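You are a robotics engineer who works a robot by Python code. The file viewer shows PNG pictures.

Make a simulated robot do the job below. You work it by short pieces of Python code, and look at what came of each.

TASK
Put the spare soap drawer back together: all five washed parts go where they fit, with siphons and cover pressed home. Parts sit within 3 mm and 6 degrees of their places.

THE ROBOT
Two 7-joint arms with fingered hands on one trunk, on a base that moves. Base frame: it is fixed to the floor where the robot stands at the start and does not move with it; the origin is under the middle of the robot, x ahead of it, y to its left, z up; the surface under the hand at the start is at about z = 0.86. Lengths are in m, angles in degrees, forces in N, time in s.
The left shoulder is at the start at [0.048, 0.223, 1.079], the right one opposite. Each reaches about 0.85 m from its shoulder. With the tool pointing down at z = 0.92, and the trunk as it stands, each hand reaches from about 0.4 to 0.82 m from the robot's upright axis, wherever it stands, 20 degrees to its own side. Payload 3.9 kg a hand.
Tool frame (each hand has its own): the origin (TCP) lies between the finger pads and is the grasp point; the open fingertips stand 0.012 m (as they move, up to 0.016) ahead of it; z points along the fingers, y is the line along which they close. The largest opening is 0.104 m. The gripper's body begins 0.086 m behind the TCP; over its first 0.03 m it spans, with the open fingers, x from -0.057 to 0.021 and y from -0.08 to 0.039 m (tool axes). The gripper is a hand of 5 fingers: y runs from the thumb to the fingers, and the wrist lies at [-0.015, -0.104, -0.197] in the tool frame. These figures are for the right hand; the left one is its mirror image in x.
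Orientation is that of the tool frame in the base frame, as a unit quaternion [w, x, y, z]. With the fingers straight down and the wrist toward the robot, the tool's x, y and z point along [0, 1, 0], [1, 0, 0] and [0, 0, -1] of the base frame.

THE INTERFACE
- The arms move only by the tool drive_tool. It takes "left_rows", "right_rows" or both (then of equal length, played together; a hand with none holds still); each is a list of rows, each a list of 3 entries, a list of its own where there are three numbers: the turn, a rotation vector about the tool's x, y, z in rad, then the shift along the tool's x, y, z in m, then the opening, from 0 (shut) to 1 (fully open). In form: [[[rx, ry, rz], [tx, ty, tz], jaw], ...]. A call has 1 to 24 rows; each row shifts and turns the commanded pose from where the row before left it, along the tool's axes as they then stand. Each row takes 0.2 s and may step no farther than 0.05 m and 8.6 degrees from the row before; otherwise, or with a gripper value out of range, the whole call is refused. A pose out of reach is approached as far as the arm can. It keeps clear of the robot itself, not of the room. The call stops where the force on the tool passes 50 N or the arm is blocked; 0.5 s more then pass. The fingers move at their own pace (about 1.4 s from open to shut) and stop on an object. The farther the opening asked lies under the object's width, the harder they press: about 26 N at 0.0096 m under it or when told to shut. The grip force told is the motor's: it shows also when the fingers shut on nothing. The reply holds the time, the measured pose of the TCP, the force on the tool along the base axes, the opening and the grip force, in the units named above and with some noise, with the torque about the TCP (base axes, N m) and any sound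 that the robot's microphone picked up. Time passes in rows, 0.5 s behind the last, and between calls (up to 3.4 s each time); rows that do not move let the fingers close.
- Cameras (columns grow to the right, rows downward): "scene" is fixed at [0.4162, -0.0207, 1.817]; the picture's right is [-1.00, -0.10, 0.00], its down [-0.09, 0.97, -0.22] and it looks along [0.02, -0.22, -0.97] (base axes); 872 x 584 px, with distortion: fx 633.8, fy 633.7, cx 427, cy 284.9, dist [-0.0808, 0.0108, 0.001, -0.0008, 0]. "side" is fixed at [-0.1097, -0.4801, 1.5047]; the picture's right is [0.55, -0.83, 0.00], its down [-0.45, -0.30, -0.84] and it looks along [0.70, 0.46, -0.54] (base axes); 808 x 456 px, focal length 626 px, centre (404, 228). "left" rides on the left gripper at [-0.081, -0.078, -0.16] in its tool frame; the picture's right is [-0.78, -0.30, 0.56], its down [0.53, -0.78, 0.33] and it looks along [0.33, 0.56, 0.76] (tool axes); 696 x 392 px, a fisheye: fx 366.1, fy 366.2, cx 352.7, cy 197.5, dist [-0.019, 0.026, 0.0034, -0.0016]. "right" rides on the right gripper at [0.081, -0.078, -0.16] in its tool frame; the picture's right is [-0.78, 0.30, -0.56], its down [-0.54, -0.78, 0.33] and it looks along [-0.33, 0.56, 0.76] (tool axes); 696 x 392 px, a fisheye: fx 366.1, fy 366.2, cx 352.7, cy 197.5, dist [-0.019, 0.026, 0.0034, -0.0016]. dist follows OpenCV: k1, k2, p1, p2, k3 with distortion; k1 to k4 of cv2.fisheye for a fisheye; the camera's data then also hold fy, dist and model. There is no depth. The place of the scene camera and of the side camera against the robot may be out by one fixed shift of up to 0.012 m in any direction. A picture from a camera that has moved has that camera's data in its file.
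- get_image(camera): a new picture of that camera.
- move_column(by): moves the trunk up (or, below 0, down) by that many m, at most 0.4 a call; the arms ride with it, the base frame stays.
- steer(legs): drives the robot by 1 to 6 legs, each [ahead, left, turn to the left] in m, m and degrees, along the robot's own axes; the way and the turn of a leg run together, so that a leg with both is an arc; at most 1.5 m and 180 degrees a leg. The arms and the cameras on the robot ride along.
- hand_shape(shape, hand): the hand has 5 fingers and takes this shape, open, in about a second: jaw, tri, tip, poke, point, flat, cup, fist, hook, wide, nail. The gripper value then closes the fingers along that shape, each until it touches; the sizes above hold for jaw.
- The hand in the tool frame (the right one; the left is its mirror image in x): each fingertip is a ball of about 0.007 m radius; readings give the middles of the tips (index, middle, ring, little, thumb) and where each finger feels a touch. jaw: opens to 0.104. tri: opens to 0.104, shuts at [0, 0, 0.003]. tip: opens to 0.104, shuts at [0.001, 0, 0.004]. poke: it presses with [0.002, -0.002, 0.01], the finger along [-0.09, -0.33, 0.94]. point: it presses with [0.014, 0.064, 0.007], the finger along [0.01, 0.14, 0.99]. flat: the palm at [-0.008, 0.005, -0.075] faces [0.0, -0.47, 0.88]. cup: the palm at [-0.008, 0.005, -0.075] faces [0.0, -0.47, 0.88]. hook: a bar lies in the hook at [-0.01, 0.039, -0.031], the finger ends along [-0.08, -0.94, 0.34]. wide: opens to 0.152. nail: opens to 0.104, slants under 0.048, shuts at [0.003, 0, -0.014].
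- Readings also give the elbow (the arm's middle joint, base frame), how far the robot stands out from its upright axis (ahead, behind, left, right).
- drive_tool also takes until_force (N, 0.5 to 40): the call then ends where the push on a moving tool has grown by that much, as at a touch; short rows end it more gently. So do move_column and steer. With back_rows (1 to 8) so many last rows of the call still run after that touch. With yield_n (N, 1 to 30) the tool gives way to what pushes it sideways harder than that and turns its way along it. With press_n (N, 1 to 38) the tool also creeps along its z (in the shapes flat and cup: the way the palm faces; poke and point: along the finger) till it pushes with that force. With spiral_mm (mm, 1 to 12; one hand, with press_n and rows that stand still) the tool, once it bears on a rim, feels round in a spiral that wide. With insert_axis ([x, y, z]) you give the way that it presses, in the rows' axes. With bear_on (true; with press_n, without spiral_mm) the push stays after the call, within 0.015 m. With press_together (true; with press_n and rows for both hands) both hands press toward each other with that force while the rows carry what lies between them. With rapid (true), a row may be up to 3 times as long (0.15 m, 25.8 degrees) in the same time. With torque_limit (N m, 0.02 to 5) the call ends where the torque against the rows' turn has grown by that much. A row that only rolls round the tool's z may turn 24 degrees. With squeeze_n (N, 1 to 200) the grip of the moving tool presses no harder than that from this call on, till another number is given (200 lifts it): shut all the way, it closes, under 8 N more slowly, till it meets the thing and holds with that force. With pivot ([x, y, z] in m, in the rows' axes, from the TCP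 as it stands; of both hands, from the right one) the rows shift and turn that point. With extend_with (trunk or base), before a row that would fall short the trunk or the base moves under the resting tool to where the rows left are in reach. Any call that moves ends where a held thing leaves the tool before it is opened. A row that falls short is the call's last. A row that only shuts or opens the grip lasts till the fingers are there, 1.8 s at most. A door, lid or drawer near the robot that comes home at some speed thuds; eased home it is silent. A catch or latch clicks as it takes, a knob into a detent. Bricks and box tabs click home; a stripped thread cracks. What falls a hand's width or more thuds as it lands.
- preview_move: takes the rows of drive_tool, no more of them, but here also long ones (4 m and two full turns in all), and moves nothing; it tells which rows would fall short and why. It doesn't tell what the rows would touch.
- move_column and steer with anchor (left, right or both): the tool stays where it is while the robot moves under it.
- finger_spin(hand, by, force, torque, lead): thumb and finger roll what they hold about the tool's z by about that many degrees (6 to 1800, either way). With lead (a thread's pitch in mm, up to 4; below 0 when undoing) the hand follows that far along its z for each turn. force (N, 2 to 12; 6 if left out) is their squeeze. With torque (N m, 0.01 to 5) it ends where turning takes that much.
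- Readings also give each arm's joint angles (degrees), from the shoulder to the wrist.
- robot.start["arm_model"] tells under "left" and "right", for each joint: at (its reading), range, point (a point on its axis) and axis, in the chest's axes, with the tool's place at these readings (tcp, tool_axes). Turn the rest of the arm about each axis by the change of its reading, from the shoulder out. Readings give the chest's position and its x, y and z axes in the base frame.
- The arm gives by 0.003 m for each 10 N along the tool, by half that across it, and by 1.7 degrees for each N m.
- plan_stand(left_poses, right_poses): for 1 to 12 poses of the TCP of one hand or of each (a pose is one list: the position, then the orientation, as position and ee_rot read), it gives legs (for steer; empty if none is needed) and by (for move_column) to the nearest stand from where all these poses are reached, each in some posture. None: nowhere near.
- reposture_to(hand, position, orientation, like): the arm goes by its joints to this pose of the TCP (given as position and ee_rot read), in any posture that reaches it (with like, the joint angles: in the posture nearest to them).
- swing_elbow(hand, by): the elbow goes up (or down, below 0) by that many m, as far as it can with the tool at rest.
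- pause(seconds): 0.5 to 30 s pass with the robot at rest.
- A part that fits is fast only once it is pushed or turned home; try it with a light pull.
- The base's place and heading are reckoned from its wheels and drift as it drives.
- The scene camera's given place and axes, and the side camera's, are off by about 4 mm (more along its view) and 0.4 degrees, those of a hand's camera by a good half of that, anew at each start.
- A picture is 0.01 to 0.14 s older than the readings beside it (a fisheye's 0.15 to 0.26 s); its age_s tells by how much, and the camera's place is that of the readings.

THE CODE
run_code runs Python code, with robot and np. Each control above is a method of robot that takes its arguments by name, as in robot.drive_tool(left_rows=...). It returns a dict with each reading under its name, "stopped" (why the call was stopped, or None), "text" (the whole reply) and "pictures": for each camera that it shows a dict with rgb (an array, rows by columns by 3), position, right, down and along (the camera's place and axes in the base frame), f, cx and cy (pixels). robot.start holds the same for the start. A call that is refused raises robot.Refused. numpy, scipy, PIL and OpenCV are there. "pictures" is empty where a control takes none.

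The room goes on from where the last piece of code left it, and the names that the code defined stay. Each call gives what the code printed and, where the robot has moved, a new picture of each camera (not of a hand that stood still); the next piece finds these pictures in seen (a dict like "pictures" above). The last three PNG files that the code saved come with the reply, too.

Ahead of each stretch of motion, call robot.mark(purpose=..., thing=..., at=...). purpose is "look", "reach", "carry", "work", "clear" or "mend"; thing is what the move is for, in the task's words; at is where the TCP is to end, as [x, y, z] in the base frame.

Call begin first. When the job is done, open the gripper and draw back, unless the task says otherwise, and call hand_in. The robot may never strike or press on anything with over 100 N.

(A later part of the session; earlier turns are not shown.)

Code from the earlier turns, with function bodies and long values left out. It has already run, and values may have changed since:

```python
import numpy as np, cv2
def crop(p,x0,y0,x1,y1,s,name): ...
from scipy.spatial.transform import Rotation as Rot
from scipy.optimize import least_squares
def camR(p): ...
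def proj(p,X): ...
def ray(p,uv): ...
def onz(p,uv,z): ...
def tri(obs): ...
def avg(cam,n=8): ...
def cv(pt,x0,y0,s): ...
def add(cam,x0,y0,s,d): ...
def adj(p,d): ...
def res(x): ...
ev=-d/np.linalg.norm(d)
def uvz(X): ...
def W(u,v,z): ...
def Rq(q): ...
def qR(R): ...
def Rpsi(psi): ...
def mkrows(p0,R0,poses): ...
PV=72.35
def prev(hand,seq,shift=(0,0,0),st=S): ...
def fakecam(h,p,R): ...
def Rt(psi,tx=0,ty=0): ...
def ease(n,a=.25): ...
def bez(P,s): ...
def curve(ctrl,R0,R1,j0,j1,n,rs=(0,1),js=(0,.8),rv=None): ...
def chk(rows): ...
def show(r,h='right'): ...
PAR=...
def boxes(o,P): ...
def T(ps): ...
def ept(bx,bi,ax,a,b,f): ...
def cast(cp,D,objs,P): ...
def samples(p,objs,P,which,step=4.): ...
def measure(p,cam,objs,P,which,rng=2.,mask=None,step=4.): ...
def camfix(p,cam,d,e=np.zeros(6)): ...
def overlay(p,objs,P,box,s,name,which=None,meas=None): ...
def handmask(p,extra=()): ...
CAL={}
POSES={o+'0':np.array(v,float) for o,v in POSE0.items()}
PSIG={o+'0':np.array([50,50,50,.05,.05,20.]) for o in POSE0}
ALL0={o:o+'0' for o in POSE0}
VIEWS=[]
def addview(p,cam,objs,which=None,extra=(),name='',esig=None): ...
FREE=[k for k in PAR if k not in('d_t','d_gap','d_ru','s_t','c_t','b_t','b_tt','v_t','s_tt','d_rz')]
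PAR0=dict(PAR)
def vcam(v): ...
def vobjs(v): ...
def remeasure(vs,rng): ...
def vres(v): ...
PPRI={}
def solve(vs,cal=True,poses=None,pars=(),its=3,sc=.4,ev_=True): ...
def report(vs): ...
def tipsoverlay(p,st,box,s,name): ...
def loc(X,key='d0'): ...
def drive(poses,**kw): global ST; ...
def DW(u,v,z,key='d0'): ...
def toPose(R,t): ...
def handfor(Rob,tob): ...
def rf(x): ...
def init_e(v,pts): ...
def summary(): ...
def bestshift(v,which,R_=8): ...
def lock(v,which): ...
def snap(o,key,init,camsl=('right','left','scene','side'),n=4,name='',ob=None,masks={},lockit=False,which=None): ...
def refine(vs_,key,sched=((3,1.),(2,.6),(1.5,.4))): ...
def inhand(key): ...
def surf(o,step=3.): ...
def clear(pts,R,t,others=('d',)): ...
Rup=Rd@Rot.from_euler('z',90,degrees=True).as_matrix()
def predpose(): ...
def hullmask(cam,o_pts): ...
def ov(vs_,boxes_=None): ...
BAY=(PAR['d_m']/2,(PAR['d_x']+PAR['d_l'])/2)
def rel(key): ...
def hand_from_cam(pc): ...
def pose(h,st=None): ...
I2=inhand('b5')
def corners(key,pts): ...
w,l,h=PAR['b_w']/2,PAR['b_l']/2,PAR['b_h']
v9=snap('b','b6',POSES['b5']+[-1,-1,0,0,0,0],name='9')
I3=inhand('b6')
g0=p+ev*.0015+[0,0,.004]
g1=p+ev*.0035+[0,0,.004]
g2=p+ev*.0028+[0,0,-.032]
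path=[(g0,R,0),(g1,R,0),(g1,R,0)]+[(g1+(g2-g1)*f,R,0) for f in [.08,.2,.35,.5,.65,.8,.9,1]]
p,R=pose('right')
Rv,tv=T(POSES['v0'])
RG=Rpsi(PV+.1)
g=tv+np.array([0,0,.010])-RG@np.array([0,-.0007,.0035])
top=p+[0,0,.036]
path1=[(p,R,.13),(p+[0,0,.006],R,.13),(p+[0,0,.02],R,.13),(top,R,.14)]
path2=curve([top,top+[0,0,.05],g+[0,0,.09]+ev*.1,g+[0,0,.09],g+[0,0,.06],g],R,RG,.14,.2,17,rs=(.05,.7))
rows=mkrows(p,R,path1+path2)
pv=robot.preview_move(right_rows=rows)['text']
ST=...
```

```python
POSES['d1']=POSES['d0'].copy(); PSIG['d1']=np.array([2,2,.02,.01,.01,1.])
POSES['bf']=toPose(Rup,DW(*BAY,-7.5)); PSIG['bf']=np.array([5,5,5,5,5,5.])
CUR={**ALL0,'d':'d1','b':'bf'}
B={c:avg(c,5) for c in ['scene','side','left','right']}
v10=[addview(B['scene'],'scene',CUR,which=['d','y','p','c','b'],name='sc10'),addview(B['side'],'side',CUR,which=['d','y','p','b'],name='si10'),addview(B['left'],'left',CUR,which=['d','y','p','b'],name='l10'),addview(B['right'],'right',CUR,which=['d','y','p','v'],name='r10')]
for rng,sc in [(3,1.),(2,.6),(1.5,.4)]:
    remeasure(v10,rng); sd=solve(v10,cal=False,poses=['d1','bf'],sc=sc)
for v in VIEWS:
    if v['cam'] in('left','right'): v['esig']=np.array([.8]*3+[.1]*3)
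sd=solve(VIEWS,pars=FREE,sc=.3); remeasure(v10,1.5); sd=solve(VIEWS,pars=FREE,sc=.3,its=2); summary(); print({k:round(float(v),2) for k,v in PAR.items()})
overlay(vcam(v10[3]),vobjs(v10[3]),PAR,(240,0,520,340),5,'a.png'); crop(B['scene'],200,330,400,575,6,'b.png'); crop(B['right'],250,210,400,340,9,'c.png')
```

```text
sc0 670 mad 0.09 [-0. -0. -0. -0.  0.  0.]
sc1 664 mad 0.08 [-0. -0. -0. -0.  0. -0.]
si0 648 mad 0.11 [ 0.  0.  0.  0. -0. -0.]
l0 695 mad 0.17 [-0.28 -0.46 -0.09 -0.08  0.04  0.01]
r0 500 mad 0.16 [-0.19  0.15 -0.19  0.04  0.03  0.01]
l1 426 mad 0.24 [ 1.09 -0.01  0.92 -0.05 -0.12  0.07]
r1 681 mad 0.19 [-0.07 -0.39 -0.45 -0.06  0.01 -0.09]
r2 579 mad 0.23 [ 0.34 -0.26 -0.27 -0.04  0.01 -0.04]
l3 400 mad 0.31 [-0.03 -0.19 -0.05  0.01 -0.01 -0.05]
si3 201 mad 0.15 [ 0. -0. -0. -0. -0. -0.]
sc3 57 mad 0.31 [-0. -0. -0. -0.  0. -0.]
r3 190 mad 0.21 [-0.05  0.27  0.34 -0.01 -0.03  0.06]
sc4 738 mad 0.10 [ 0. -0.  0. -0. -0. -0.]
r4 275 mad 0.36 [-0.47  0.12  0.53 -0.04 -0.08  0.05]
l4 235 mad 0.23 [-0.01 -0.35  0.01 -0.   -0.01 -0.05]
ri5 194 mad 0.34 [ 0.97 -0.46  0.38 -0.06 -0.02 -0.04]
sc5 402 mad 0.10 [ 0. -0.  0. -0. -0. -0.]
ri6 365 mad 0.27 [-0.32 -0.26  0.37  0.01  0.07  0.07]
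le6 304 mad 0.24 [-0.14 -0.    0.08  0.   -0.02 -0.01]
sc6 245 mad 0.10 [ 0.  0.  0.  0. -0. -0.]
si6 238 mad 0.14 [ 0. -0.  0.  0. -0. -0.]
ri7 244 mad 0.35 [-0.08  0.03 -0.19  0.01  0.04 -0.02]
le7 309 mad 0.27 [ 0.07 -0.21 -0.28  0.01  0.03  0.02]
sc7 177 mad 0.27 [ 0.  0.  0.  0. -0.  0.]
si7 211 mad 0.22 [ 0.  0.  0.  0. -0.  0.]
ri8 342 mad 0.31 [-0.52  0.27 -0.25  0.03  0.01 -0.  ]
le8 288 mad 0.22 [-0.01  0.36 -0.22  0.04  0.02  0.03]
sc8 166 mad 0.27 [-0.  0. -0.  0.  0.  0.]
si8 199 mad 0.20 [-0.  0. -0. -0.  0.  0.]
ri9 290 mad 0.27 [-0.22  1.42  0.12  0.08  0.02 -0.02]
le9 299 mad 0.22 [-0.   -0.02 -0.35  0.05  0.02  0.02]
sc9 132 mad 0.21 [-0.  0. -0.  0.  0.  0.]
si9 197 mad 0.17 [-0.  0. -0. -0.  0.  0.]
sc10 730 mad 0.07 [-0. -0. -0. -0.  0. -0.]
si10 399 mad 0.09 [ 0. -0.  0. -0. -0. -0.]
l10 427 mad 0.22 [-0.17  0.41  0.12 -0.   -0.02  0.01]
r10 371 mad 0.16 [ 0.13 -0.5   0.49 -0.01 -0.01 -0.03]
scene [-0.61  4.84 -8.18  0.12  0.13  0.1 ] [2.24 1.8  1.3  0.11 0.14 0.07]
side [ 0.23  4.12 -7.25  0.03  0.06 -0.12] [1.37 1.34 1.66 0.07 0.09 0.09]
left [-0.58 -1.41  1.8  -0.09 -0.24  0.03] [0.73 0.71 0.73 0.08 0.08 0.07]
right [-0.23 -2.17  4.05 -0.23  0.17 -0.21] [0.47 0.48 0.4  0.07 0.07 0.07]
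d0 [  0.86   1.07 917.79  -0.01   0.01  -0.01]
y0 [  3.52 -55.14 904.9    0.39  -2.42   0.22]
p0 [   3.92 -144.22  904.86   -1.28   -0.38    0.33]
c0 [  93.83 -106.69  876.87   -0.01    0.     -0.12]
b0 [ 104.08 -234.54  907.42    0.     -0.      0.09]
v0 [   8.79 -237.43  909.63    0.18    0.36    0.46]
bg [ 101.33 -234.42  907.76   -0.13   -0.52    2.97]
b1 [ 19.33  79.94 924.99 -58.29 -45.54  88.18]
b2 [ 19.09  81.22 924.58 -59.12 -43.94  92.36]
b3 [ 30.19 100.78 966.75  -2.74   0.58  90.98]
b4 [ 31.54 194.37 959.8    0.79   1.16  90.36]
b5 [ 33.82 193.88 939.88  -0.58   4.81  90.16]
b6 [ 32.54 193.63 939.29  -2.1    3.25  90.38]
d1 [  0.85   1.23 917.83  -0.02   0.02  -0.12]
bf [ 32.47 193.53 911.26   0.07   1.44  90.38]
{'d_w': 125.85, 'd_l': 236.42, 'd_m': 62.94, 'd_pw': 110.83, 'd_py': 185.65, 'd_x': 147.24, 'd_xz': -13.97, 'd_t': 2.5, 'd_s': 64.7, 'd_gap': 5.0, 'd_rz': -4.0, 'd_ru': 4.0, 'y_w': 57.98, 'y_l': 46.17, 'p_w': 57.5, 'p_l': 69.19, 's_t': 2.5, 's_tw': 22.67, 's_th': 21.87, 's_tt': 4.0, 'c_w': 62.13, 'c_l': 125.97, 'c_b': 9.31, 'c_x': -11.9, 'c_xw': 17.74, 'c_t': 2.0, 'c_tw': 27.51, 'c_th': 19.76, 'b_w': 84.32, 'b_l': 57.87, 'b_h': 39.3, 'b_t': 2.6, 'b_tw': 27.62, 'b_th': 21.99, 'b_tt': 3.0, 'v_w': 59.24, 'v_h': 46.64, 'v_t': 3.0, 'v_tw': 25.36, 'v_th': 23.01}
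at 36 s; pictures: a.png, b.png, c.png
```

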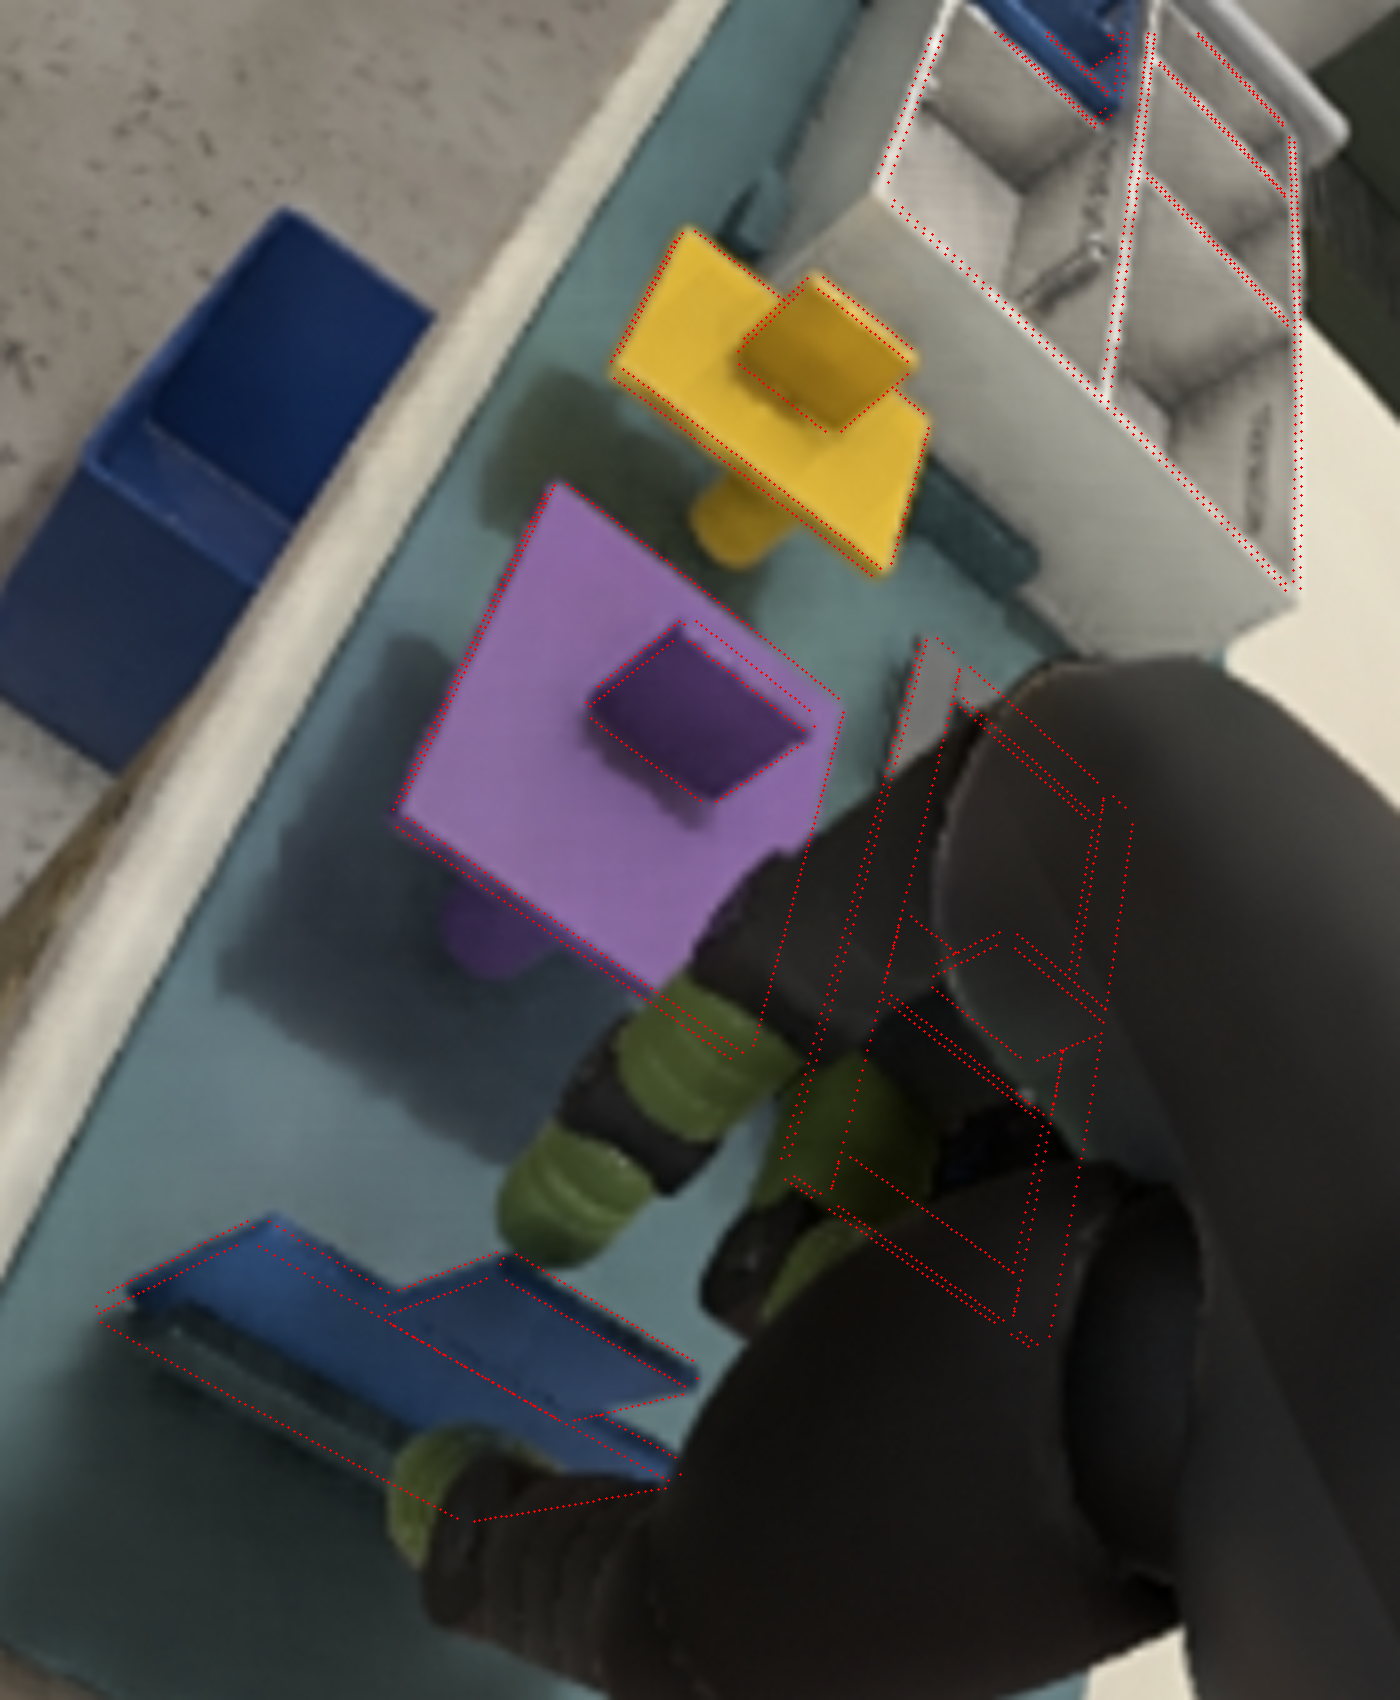

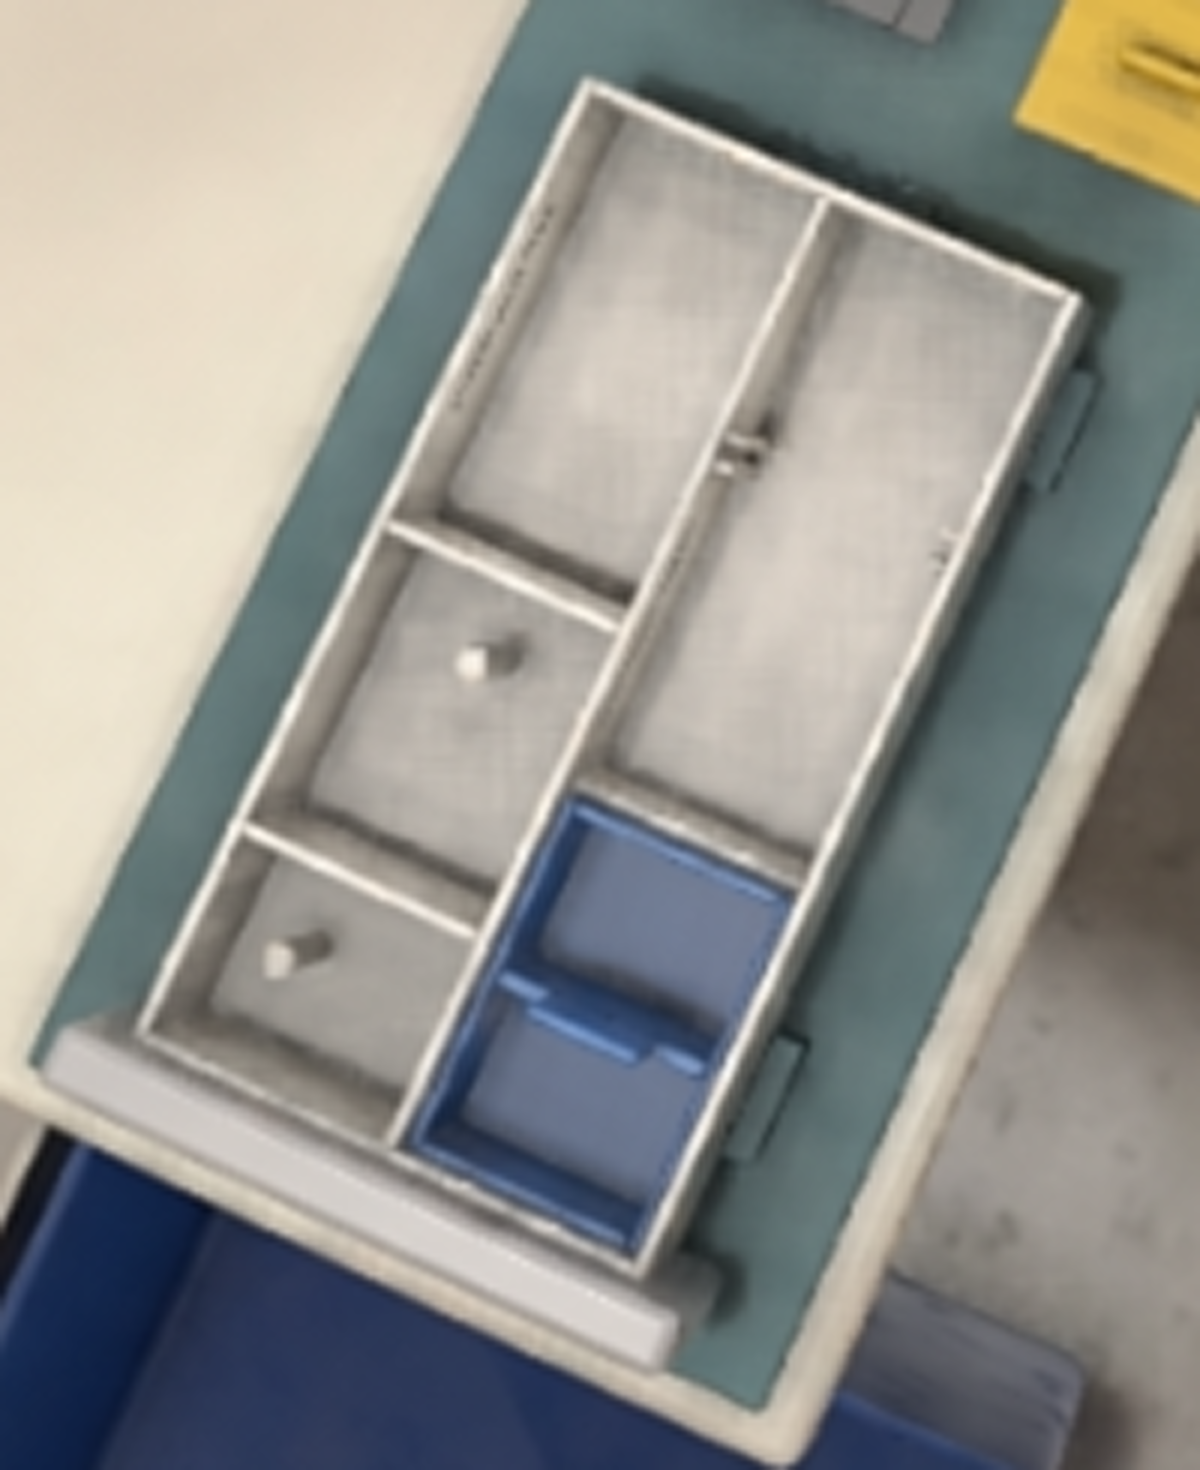

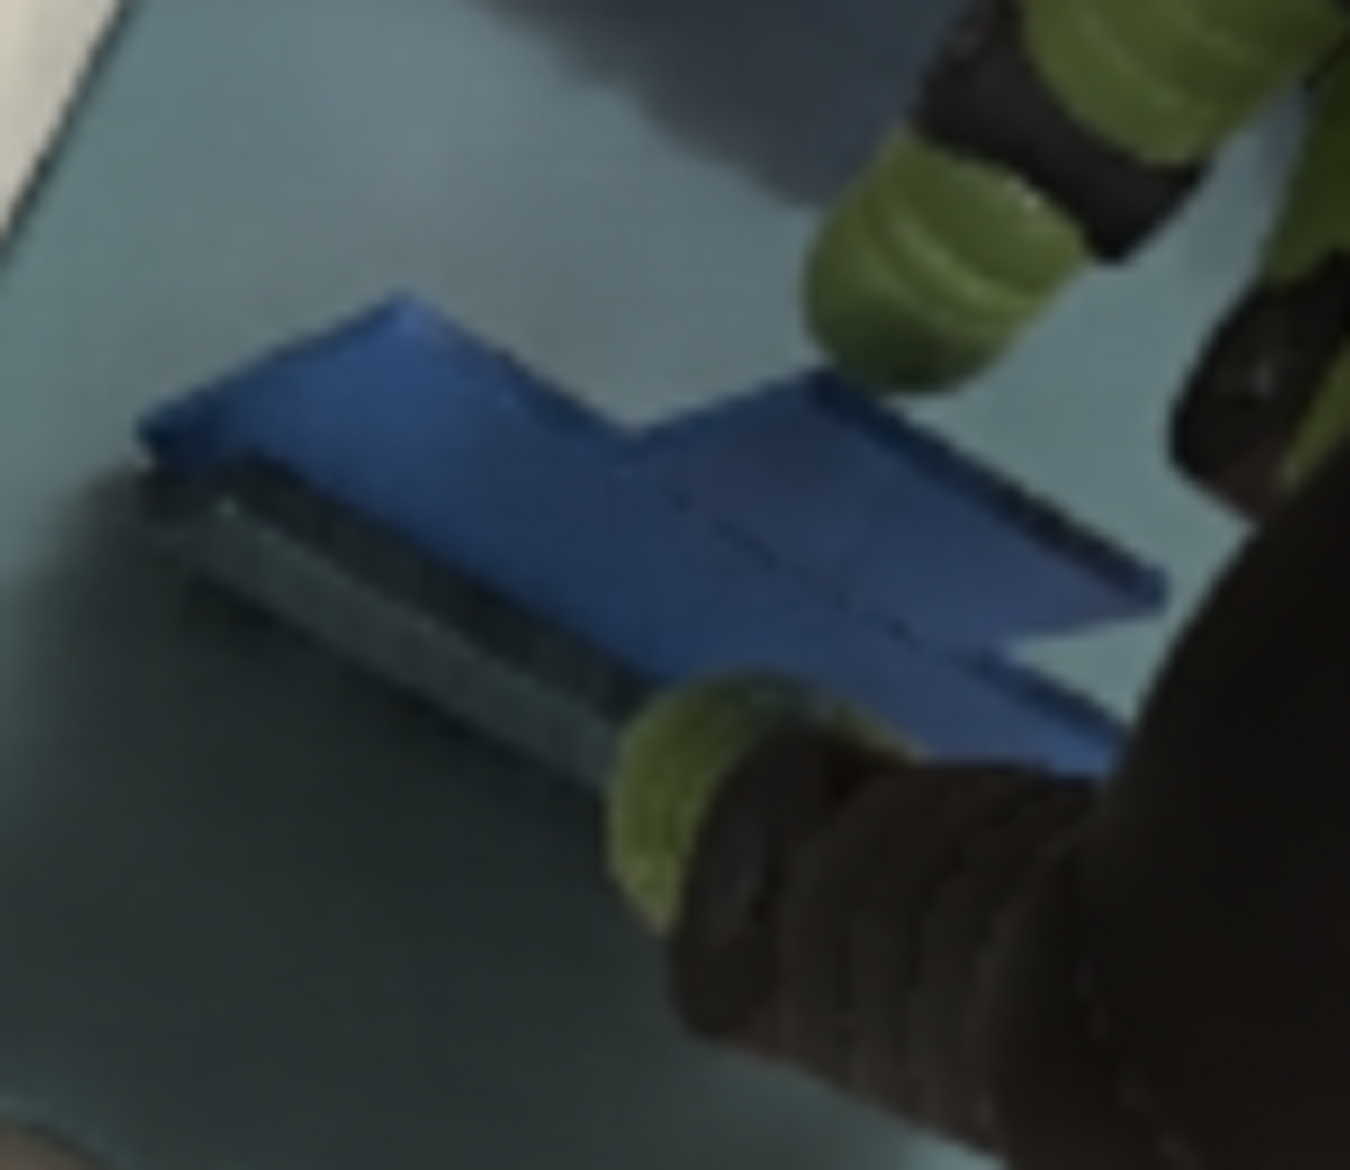

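```python
PAR['v_h']=41.6; PAR0['v_h']=41.6
p,R=pose('right')
robot.mark(purpose='reach',thing='divider',at=p.tolist())
drive([(p,R,0)],squeeze_n=6)
tch=ST.get('right_touch'); print(tch)
```

```text
t 37.7 stopped None
right uvz [   7.6 -237.9  920.4] psi 72.51 z axis [ 0.0046  0.0033 -1.    ] F [0.2, -0.2, -0.3] T [0.02, -0.01, -0.03] w 0.0002 grip 6.1
 tips [[0.0015, 0.0062, 0.0038], [-0.0088, -0.0032, -0.0492], [-0.0246, -0.0065, -0.0571], [-0.0363, -0.0078, -0.0629], [-0.0006, -0.0088, 0.0031]] 
 joints [79.7, 77.2, -62.5, 107.7, 114.8, -73.3, -44.4] chest [0.0081, -0.0001, 1.0835] base [-0.0008, 0.0001, -0.1]
 > left_mean force: [0.12, 0.23, -0.16]
 > right_mean force: [-0.12, 0.05, 0.13]
 > right_touch: [[0.0009, 0.0006, 0.0036], -, -, -, [0.0007, -0.0025, 0.0031]]
 > right joints allow a turn about the tool's z of: [190.0, -150.0]
[[0.0009, 0.0006, 0.0036], None, None, None, [0.0007, -0.0025, 0.0031]]
at 38 s; pictures: scene, right, side
```

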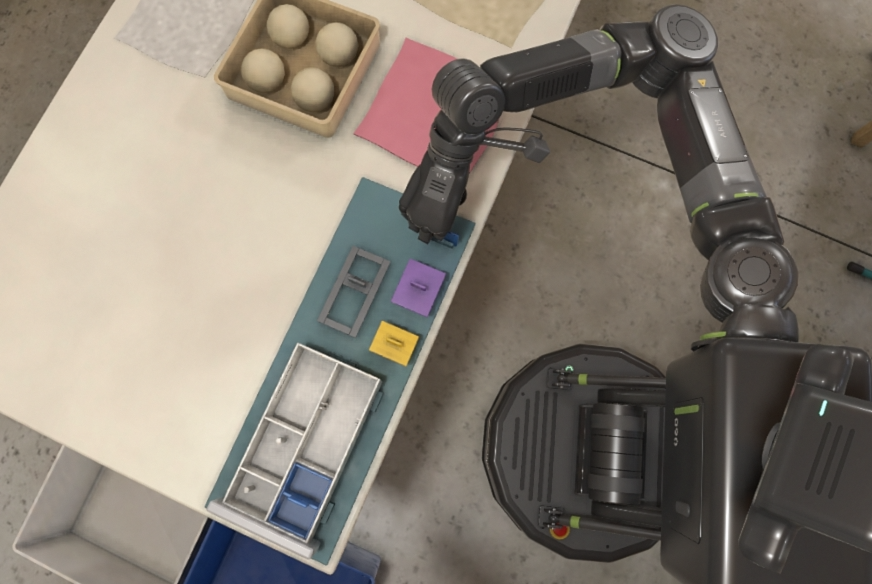

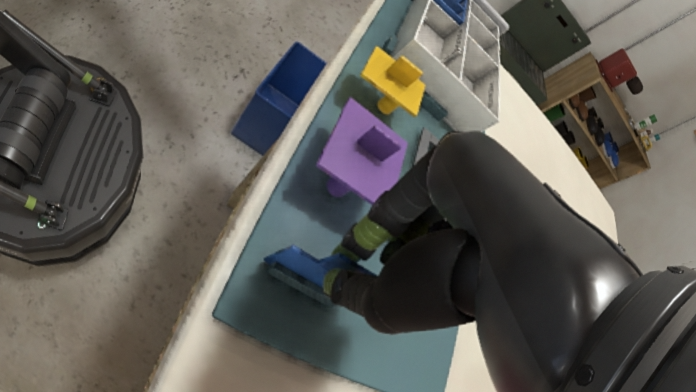

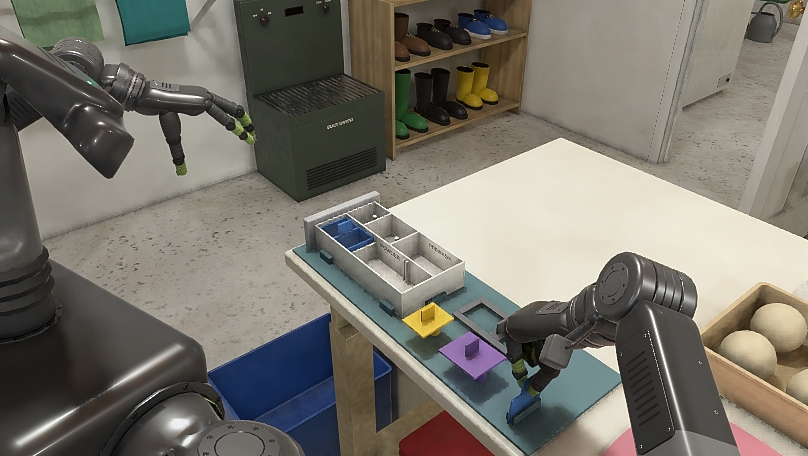

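```python
v11=snap('v','v1',POSES['v0'],camsl=('right','side'),name='11',which=['y','p','v']); refine(v11,'v1'); INH=inhand('v1'); print(INH[0],INH[1]*1000)
p,R=pose('right')
def DW(u,v,z,key='d1'): R,t=T(POSES[key]); return t+R@np.array([u,v,z])/1000
def loc(X,key='d1'): R,t=T(POSES[key]); return np.round((np.atleast_2d(X)-t)@R*1000,1)
def rel(key):
    Rd,td=T(POSES['d1']); Ro,to=T(POSES[key]); print(key,'in drawer frame',np.round((to-td)@Rd*1000,2),'\n',Rd.T@Ro)
robot.mark(purpose='carry',thing='divider',at=DW(31.5,64.7,5).tolist())
drive([(p+[0,0,z],R,0) for z in (.003,.009,.017,.027,.038)])
v12=snap('v','v2',predpose(),camsl=('right','side'),name='12',which=['y','p','v']); print(POSES['v2']); refine(v12,'v2'); I2=inhand('v2'); print(I2[0],I2[1]*1000); ov(v12)
```

```text
ri11 204 mad 0.21 [ 0.36  0.22  0.51  0.05 -0.06 -0.01]
si11 117 mad 0.12 [-0. -0. -0. -0.  0. -0.]
v1 [  12.31 -234.4   903.22    3.5    -1.17   -3.11] sd [1.35 1.54 3.89 3.63 3.32 1.46]
[[-0.9983 -0.0541  0.0204]
 [-0.0552  0.9968 -0.0571]
 [-0.0173 -0.0581 -0.9982]] [-3.5537  2.4822 17.044 ]
t 39.2 stopped None
right uvz [   9.3 -237.6  958.5] psi 72.39 z axis [ 0.0046  0.0033 -1.    ] F [-0.4, -0.7, -0.4] T [-0.02, 0.03, 0.01] w 0.001 grip 5.6
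 tips [[0.0018, 0.0058, 0.0045], [-0.0075, -0.002, -0.0588], [-0.0247, -0.0048, -0.065], [-0.0368, -0.0047, -0.0703], [-0.0006, -0.0088, 0.0031]] 
 joints [83.4, 75.9, -59.6, 106.4, 116.1, -78.7, -41.4] chest [0.0081, -0.0001, 1.0836] base [-0.0008, 0.0001, -0.1]
 > right_touch: [[0.0016, 0.0016, 0.0044], -, -, -, [0.0013, -0.0019, 0.0026]]
 > right joints allow a turn about the tool's z of: [200.0, -140.0]
[  12.5432 -233.821   941.5449    3.5596   -1.1243   -3.0764]
ri12 185 mad 0.23 [ 0.26 -0.56 -0.34 -0.07 -0.01 -0.05]
si12 116 mad 0.11 [-0. -0. -0. -0.  0. -0.]
v2 [  15.16 -231.58  936.28    1.93    0.58    0.28] sd [1.1  1.24 2.68 0.64 1.05 0.95]
[[-0.9999  0.0037 -0.0111]
 [ 0.0041  0.9996 -0.0293]
 [ 0.011  -0.0294 -0.9995]] [-6.1649  4.6938 22.3232]
at 39 s; pictures: scene, right, side, a.png
```

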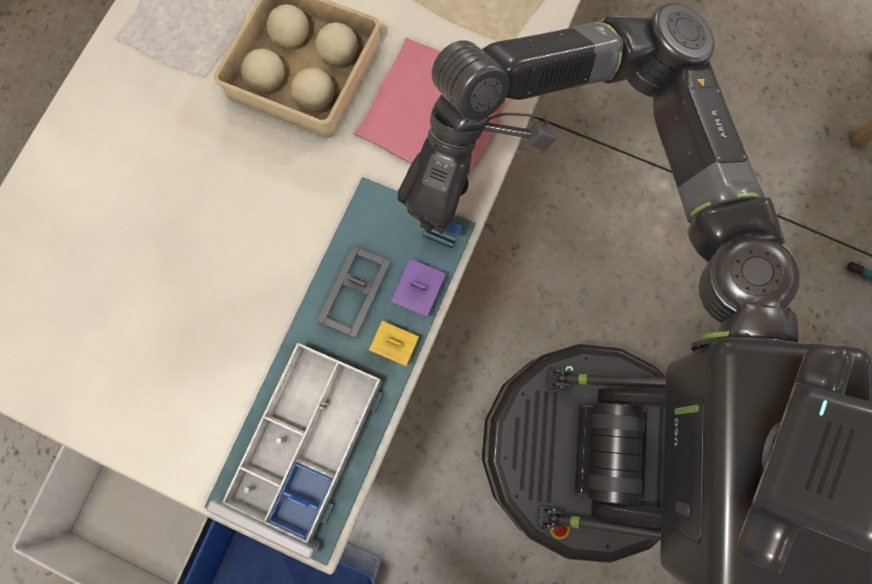

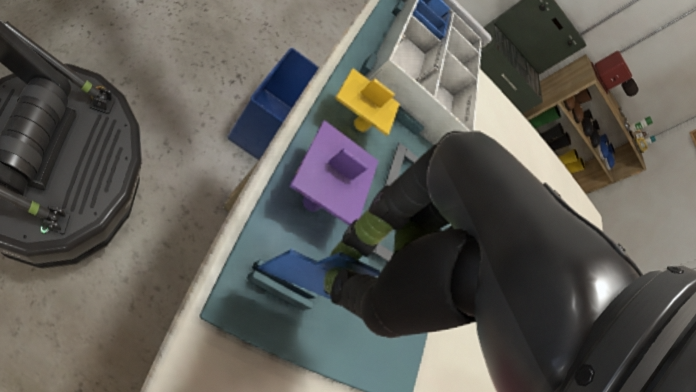

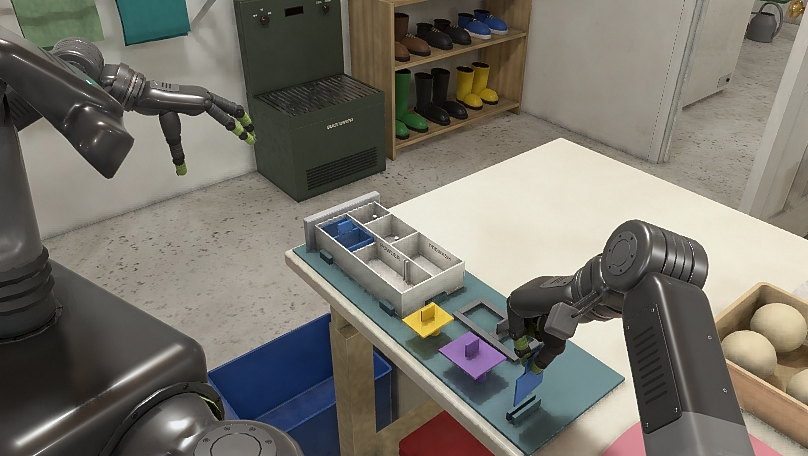

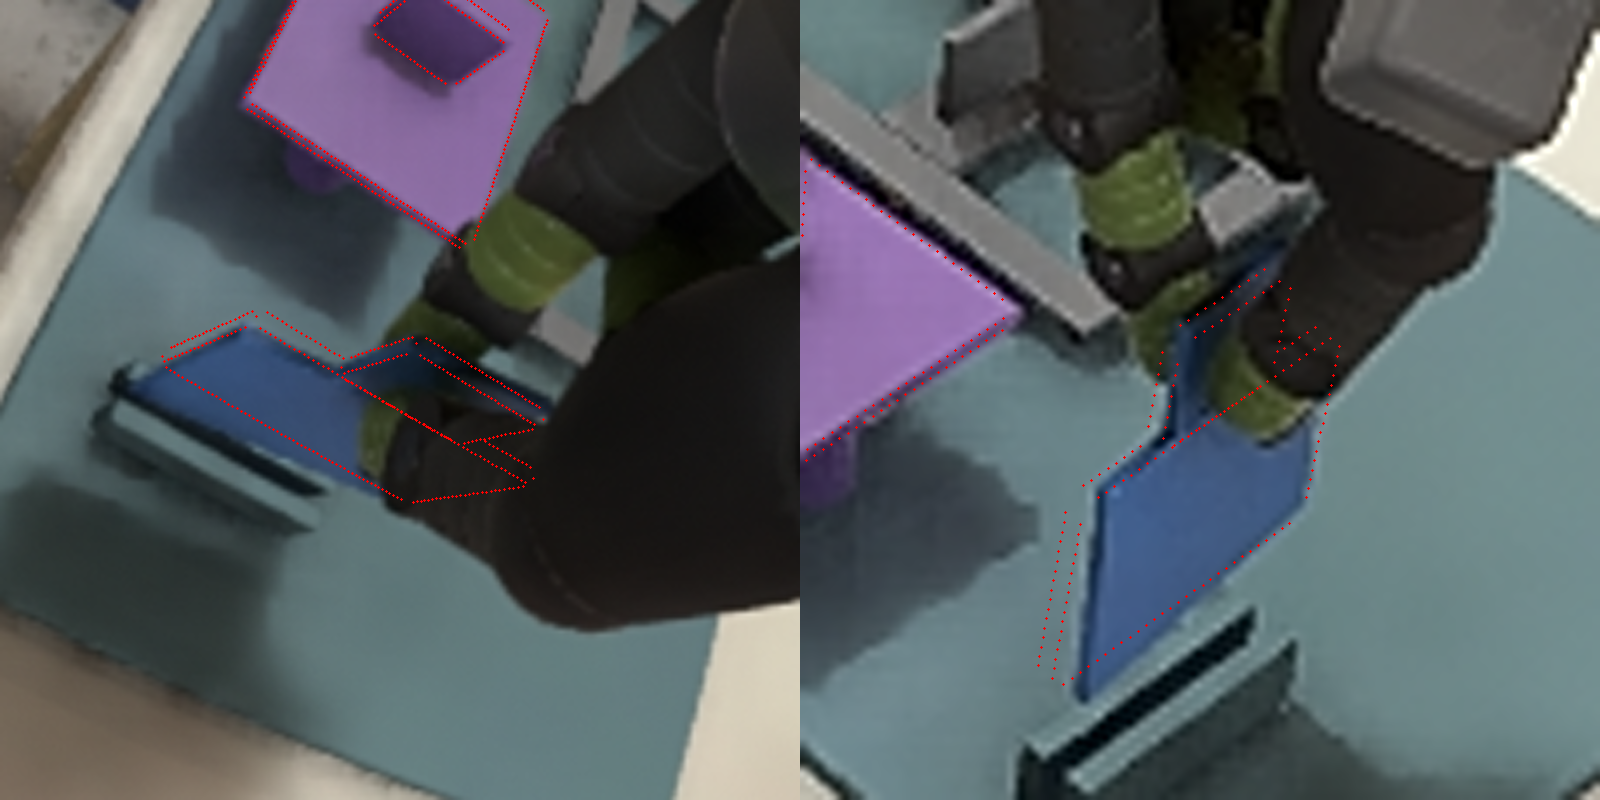

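```python
for v in v11+v12: VIEWS.remove(v) if False else None
VIEWS[:]=[v for v in VIEWS if not any(v is w_ for w_ in v11+v12)]
for k in('v1','v2'): POSES.pop(k); PPRI.pop(k,None)
crop(v12[0]['p'],240,225,400,325,9,'a.png'); crop(v12[1]['p'],500,335,560,420,14,'b.png'); crop(avg('scene',4),410,205,480,255,16,'c.png')
```

```text
at 39 s; pictures: a.png, b.png, c.png
```

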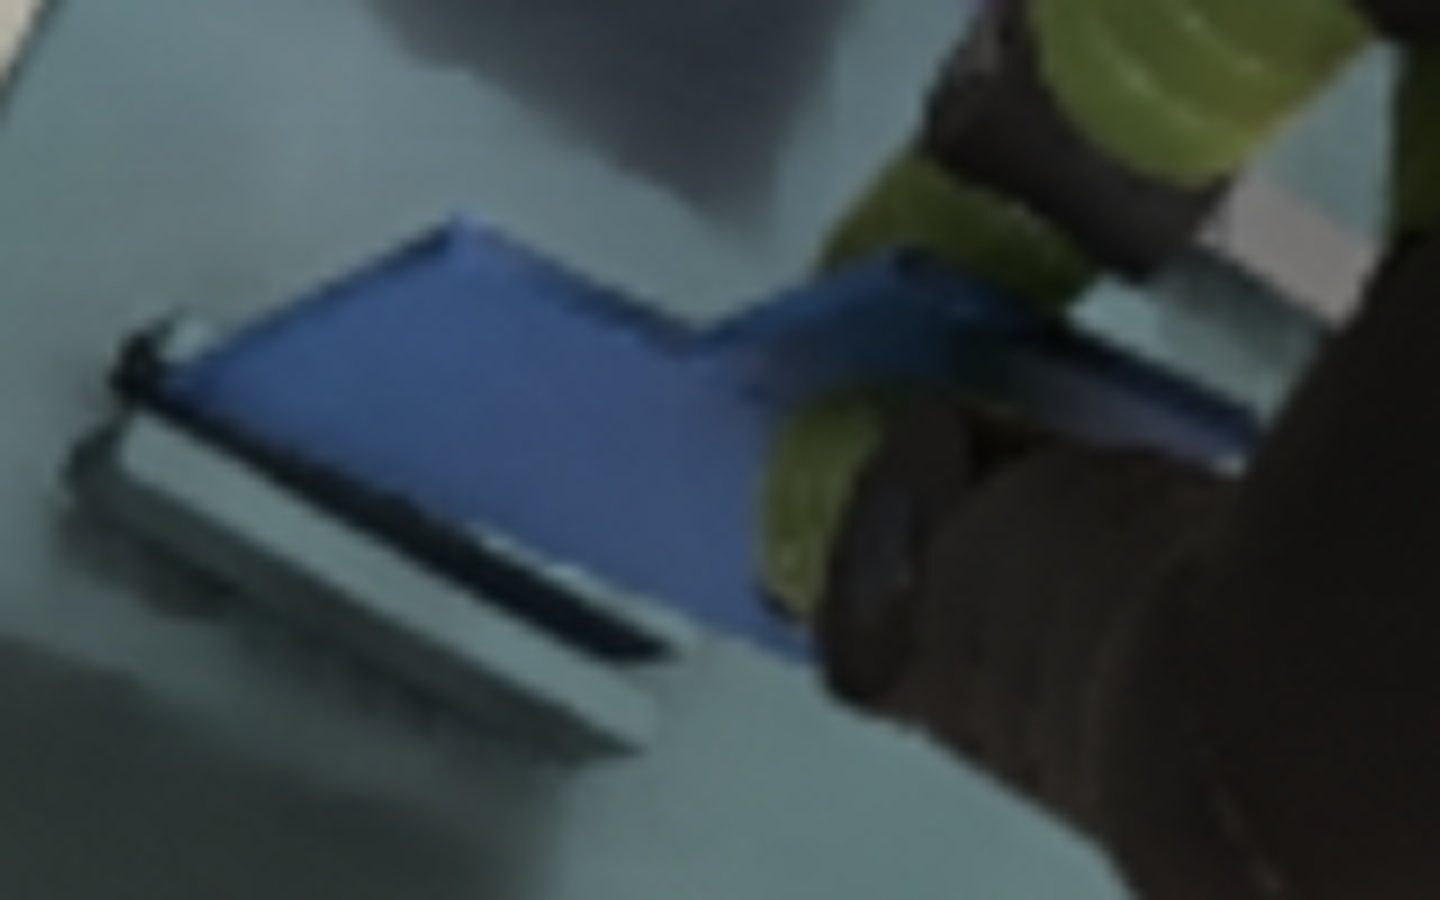

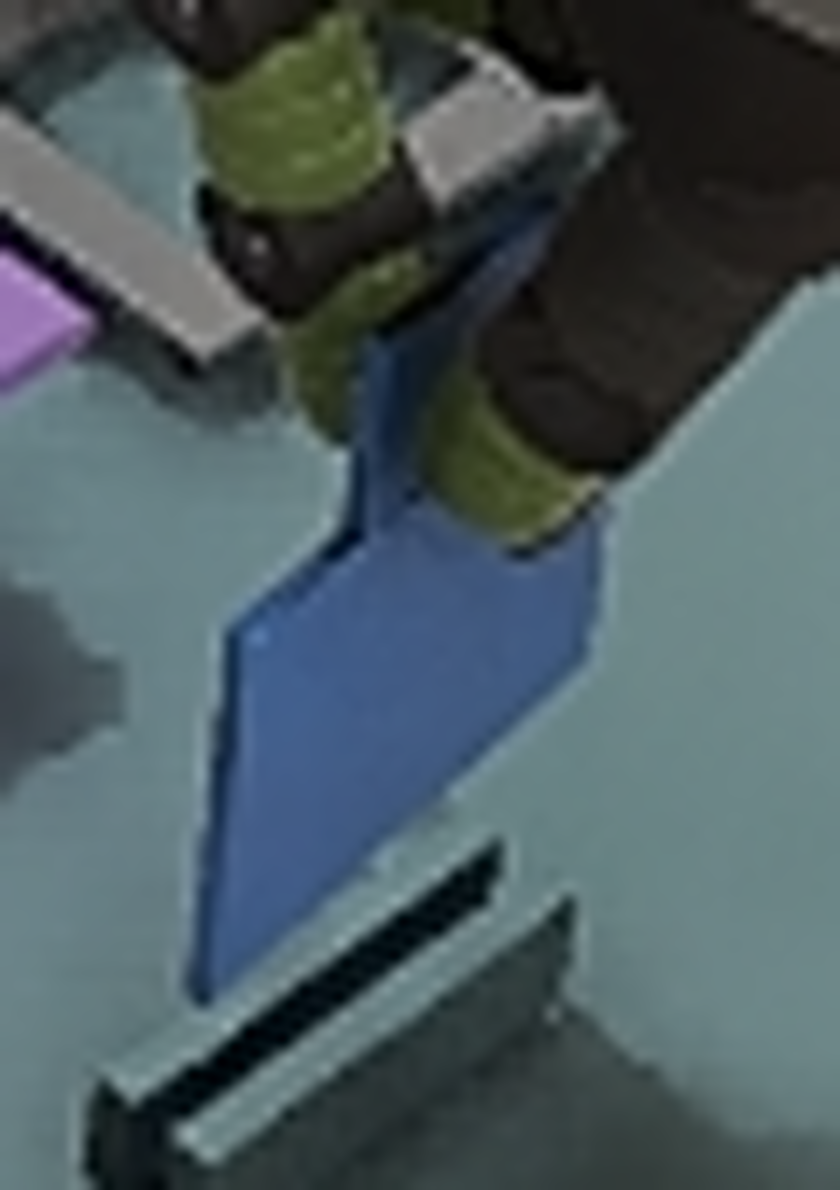

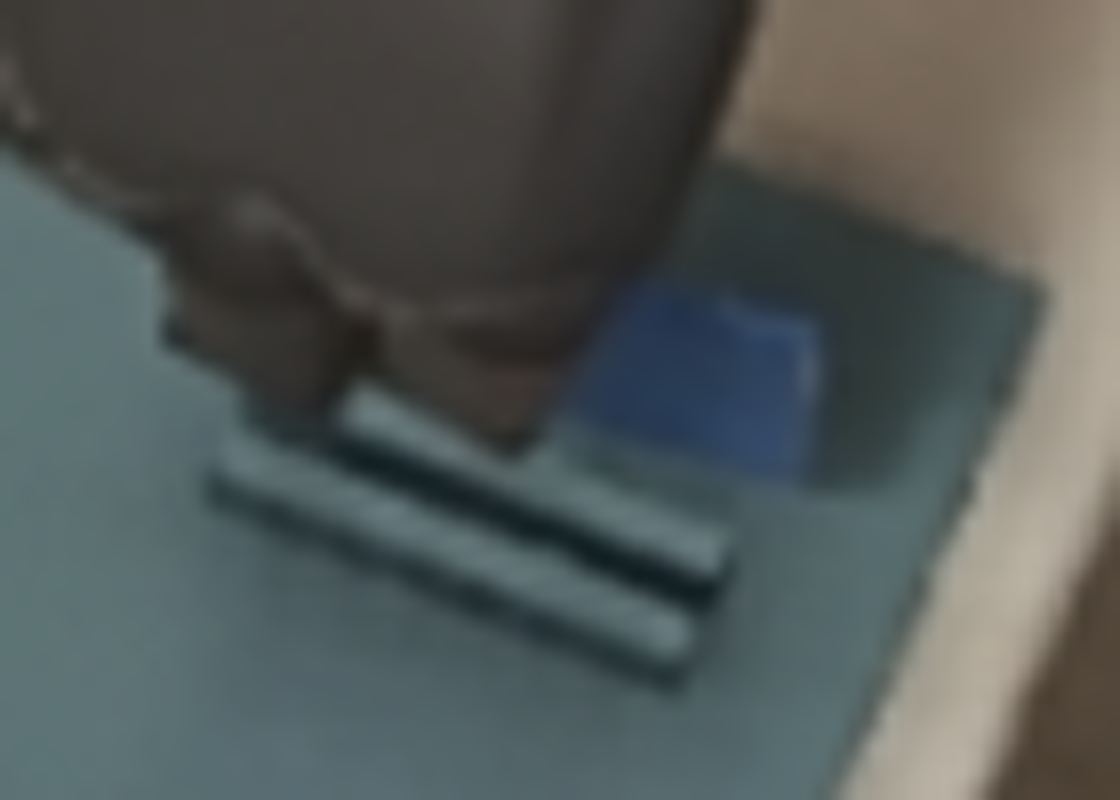

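```python
PAR['v_t']=2.6
sc12=avg('scene',4)
def pointfit(x0,pk,prior=None):
    def f(x):
        Ro,to=T(x); r=[(proj(c,to+Ro@np.array(X)/1000)[0]-uv)/.5 for c,uv,X in pk]
        if prior is not None:
            Xl,Xw,sg=prior; r.append(((Xw-to)@Ro*1000-Xl)/np.array(sg))
        return np.concatenate(r)
    s_=least_squares(f,x0); print(np.round(s_.x,2),np.round(s_.fun,1)); return s_.x
w,h,tw,th=PAR['v_w']/2,PAR['v_h'],PAR['v_tw']/2,PAR['v_th']
cr,cs,cc=vcam(v12[0]),vcam(v12[1]),camfix(sc12,'scene',CAL['scene'])
pk=[(cr,cv((462,222),240,225,9),(-w,0,0)),(cr,cv((155,385),240,225,9),(-w,0,-h)),(cr,cv((900,260),240,225,9),(-tw,0,th)),(cr,cv((695,350),240,225,9),(-tw,0,0)),
    (cs,cv((232,630),500,335,14),(-w,0,0)),(cs,cv((200,1002),500,335,14),(-w,0,-h)),(cs,cv((588,660),500,335,14),(w,0,-h)),(cs,cv((370,340),500,335,14),(-tw,0,th)),(cs,cv((555,200),500,335,14),(tw,0,th)),
    (cc,cv((822,320),410,205,16),(-w,0,0)),(cc,cv((805,488),410,205,16),(-w,0,-h))]
p,R=pose('right'); pin=p+R@np.array([.001,-.0008,.0035])
x=pointfit(POSES['v0']+[0,0,38,0,0,0],pk,([0,0,7],pin,[3,1,3]))
POSES['v2']=x; PSIG['v2']=np.array([1,1,1,2,2,2.]); PPRI.pop('v2',None)
for v in v12: v['objs']['v']='v2'
refine(v12,'v2',((1.5,.4),(1.5,.4))); INH=inhand('v2'); print(INH[0],INH[1]*1000); ov(v12)
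```

```text
[   9.25 -237.69  947.81   -2.87    1.74    5.71] [-3.8  1.7  1.6 -2.   3.4 -0.8 -1.3 -0.2  0.3  2.1 -0.4  0.7  1.2 -0.   1.2 -0.5  0.  -1.  -1.3  3.2  0.4 -2.4 -0.5  0.3  0.1]
ri12 209 mad 0.25 [ 0.28 -0.5  -0.34 -0.07 -0.   -0.05]
si12 125 mad 0.11 [-0. -0. -0. -0.  0. -0.]
v2 [   9.61 -237.42  948.     -2.06    0.76    5.86] sd [0.37 0.42 0.8  0.33 0.73 0.68]
[[-0.9948  0.1013 -0.0124]
 [ 0.1008  0.9941  0.041 ]
 [ 0.0165  0.0395 -0.9991]] [-0.6186 -1.0822 10.5749]
at 39 s; pictures: a.png
```

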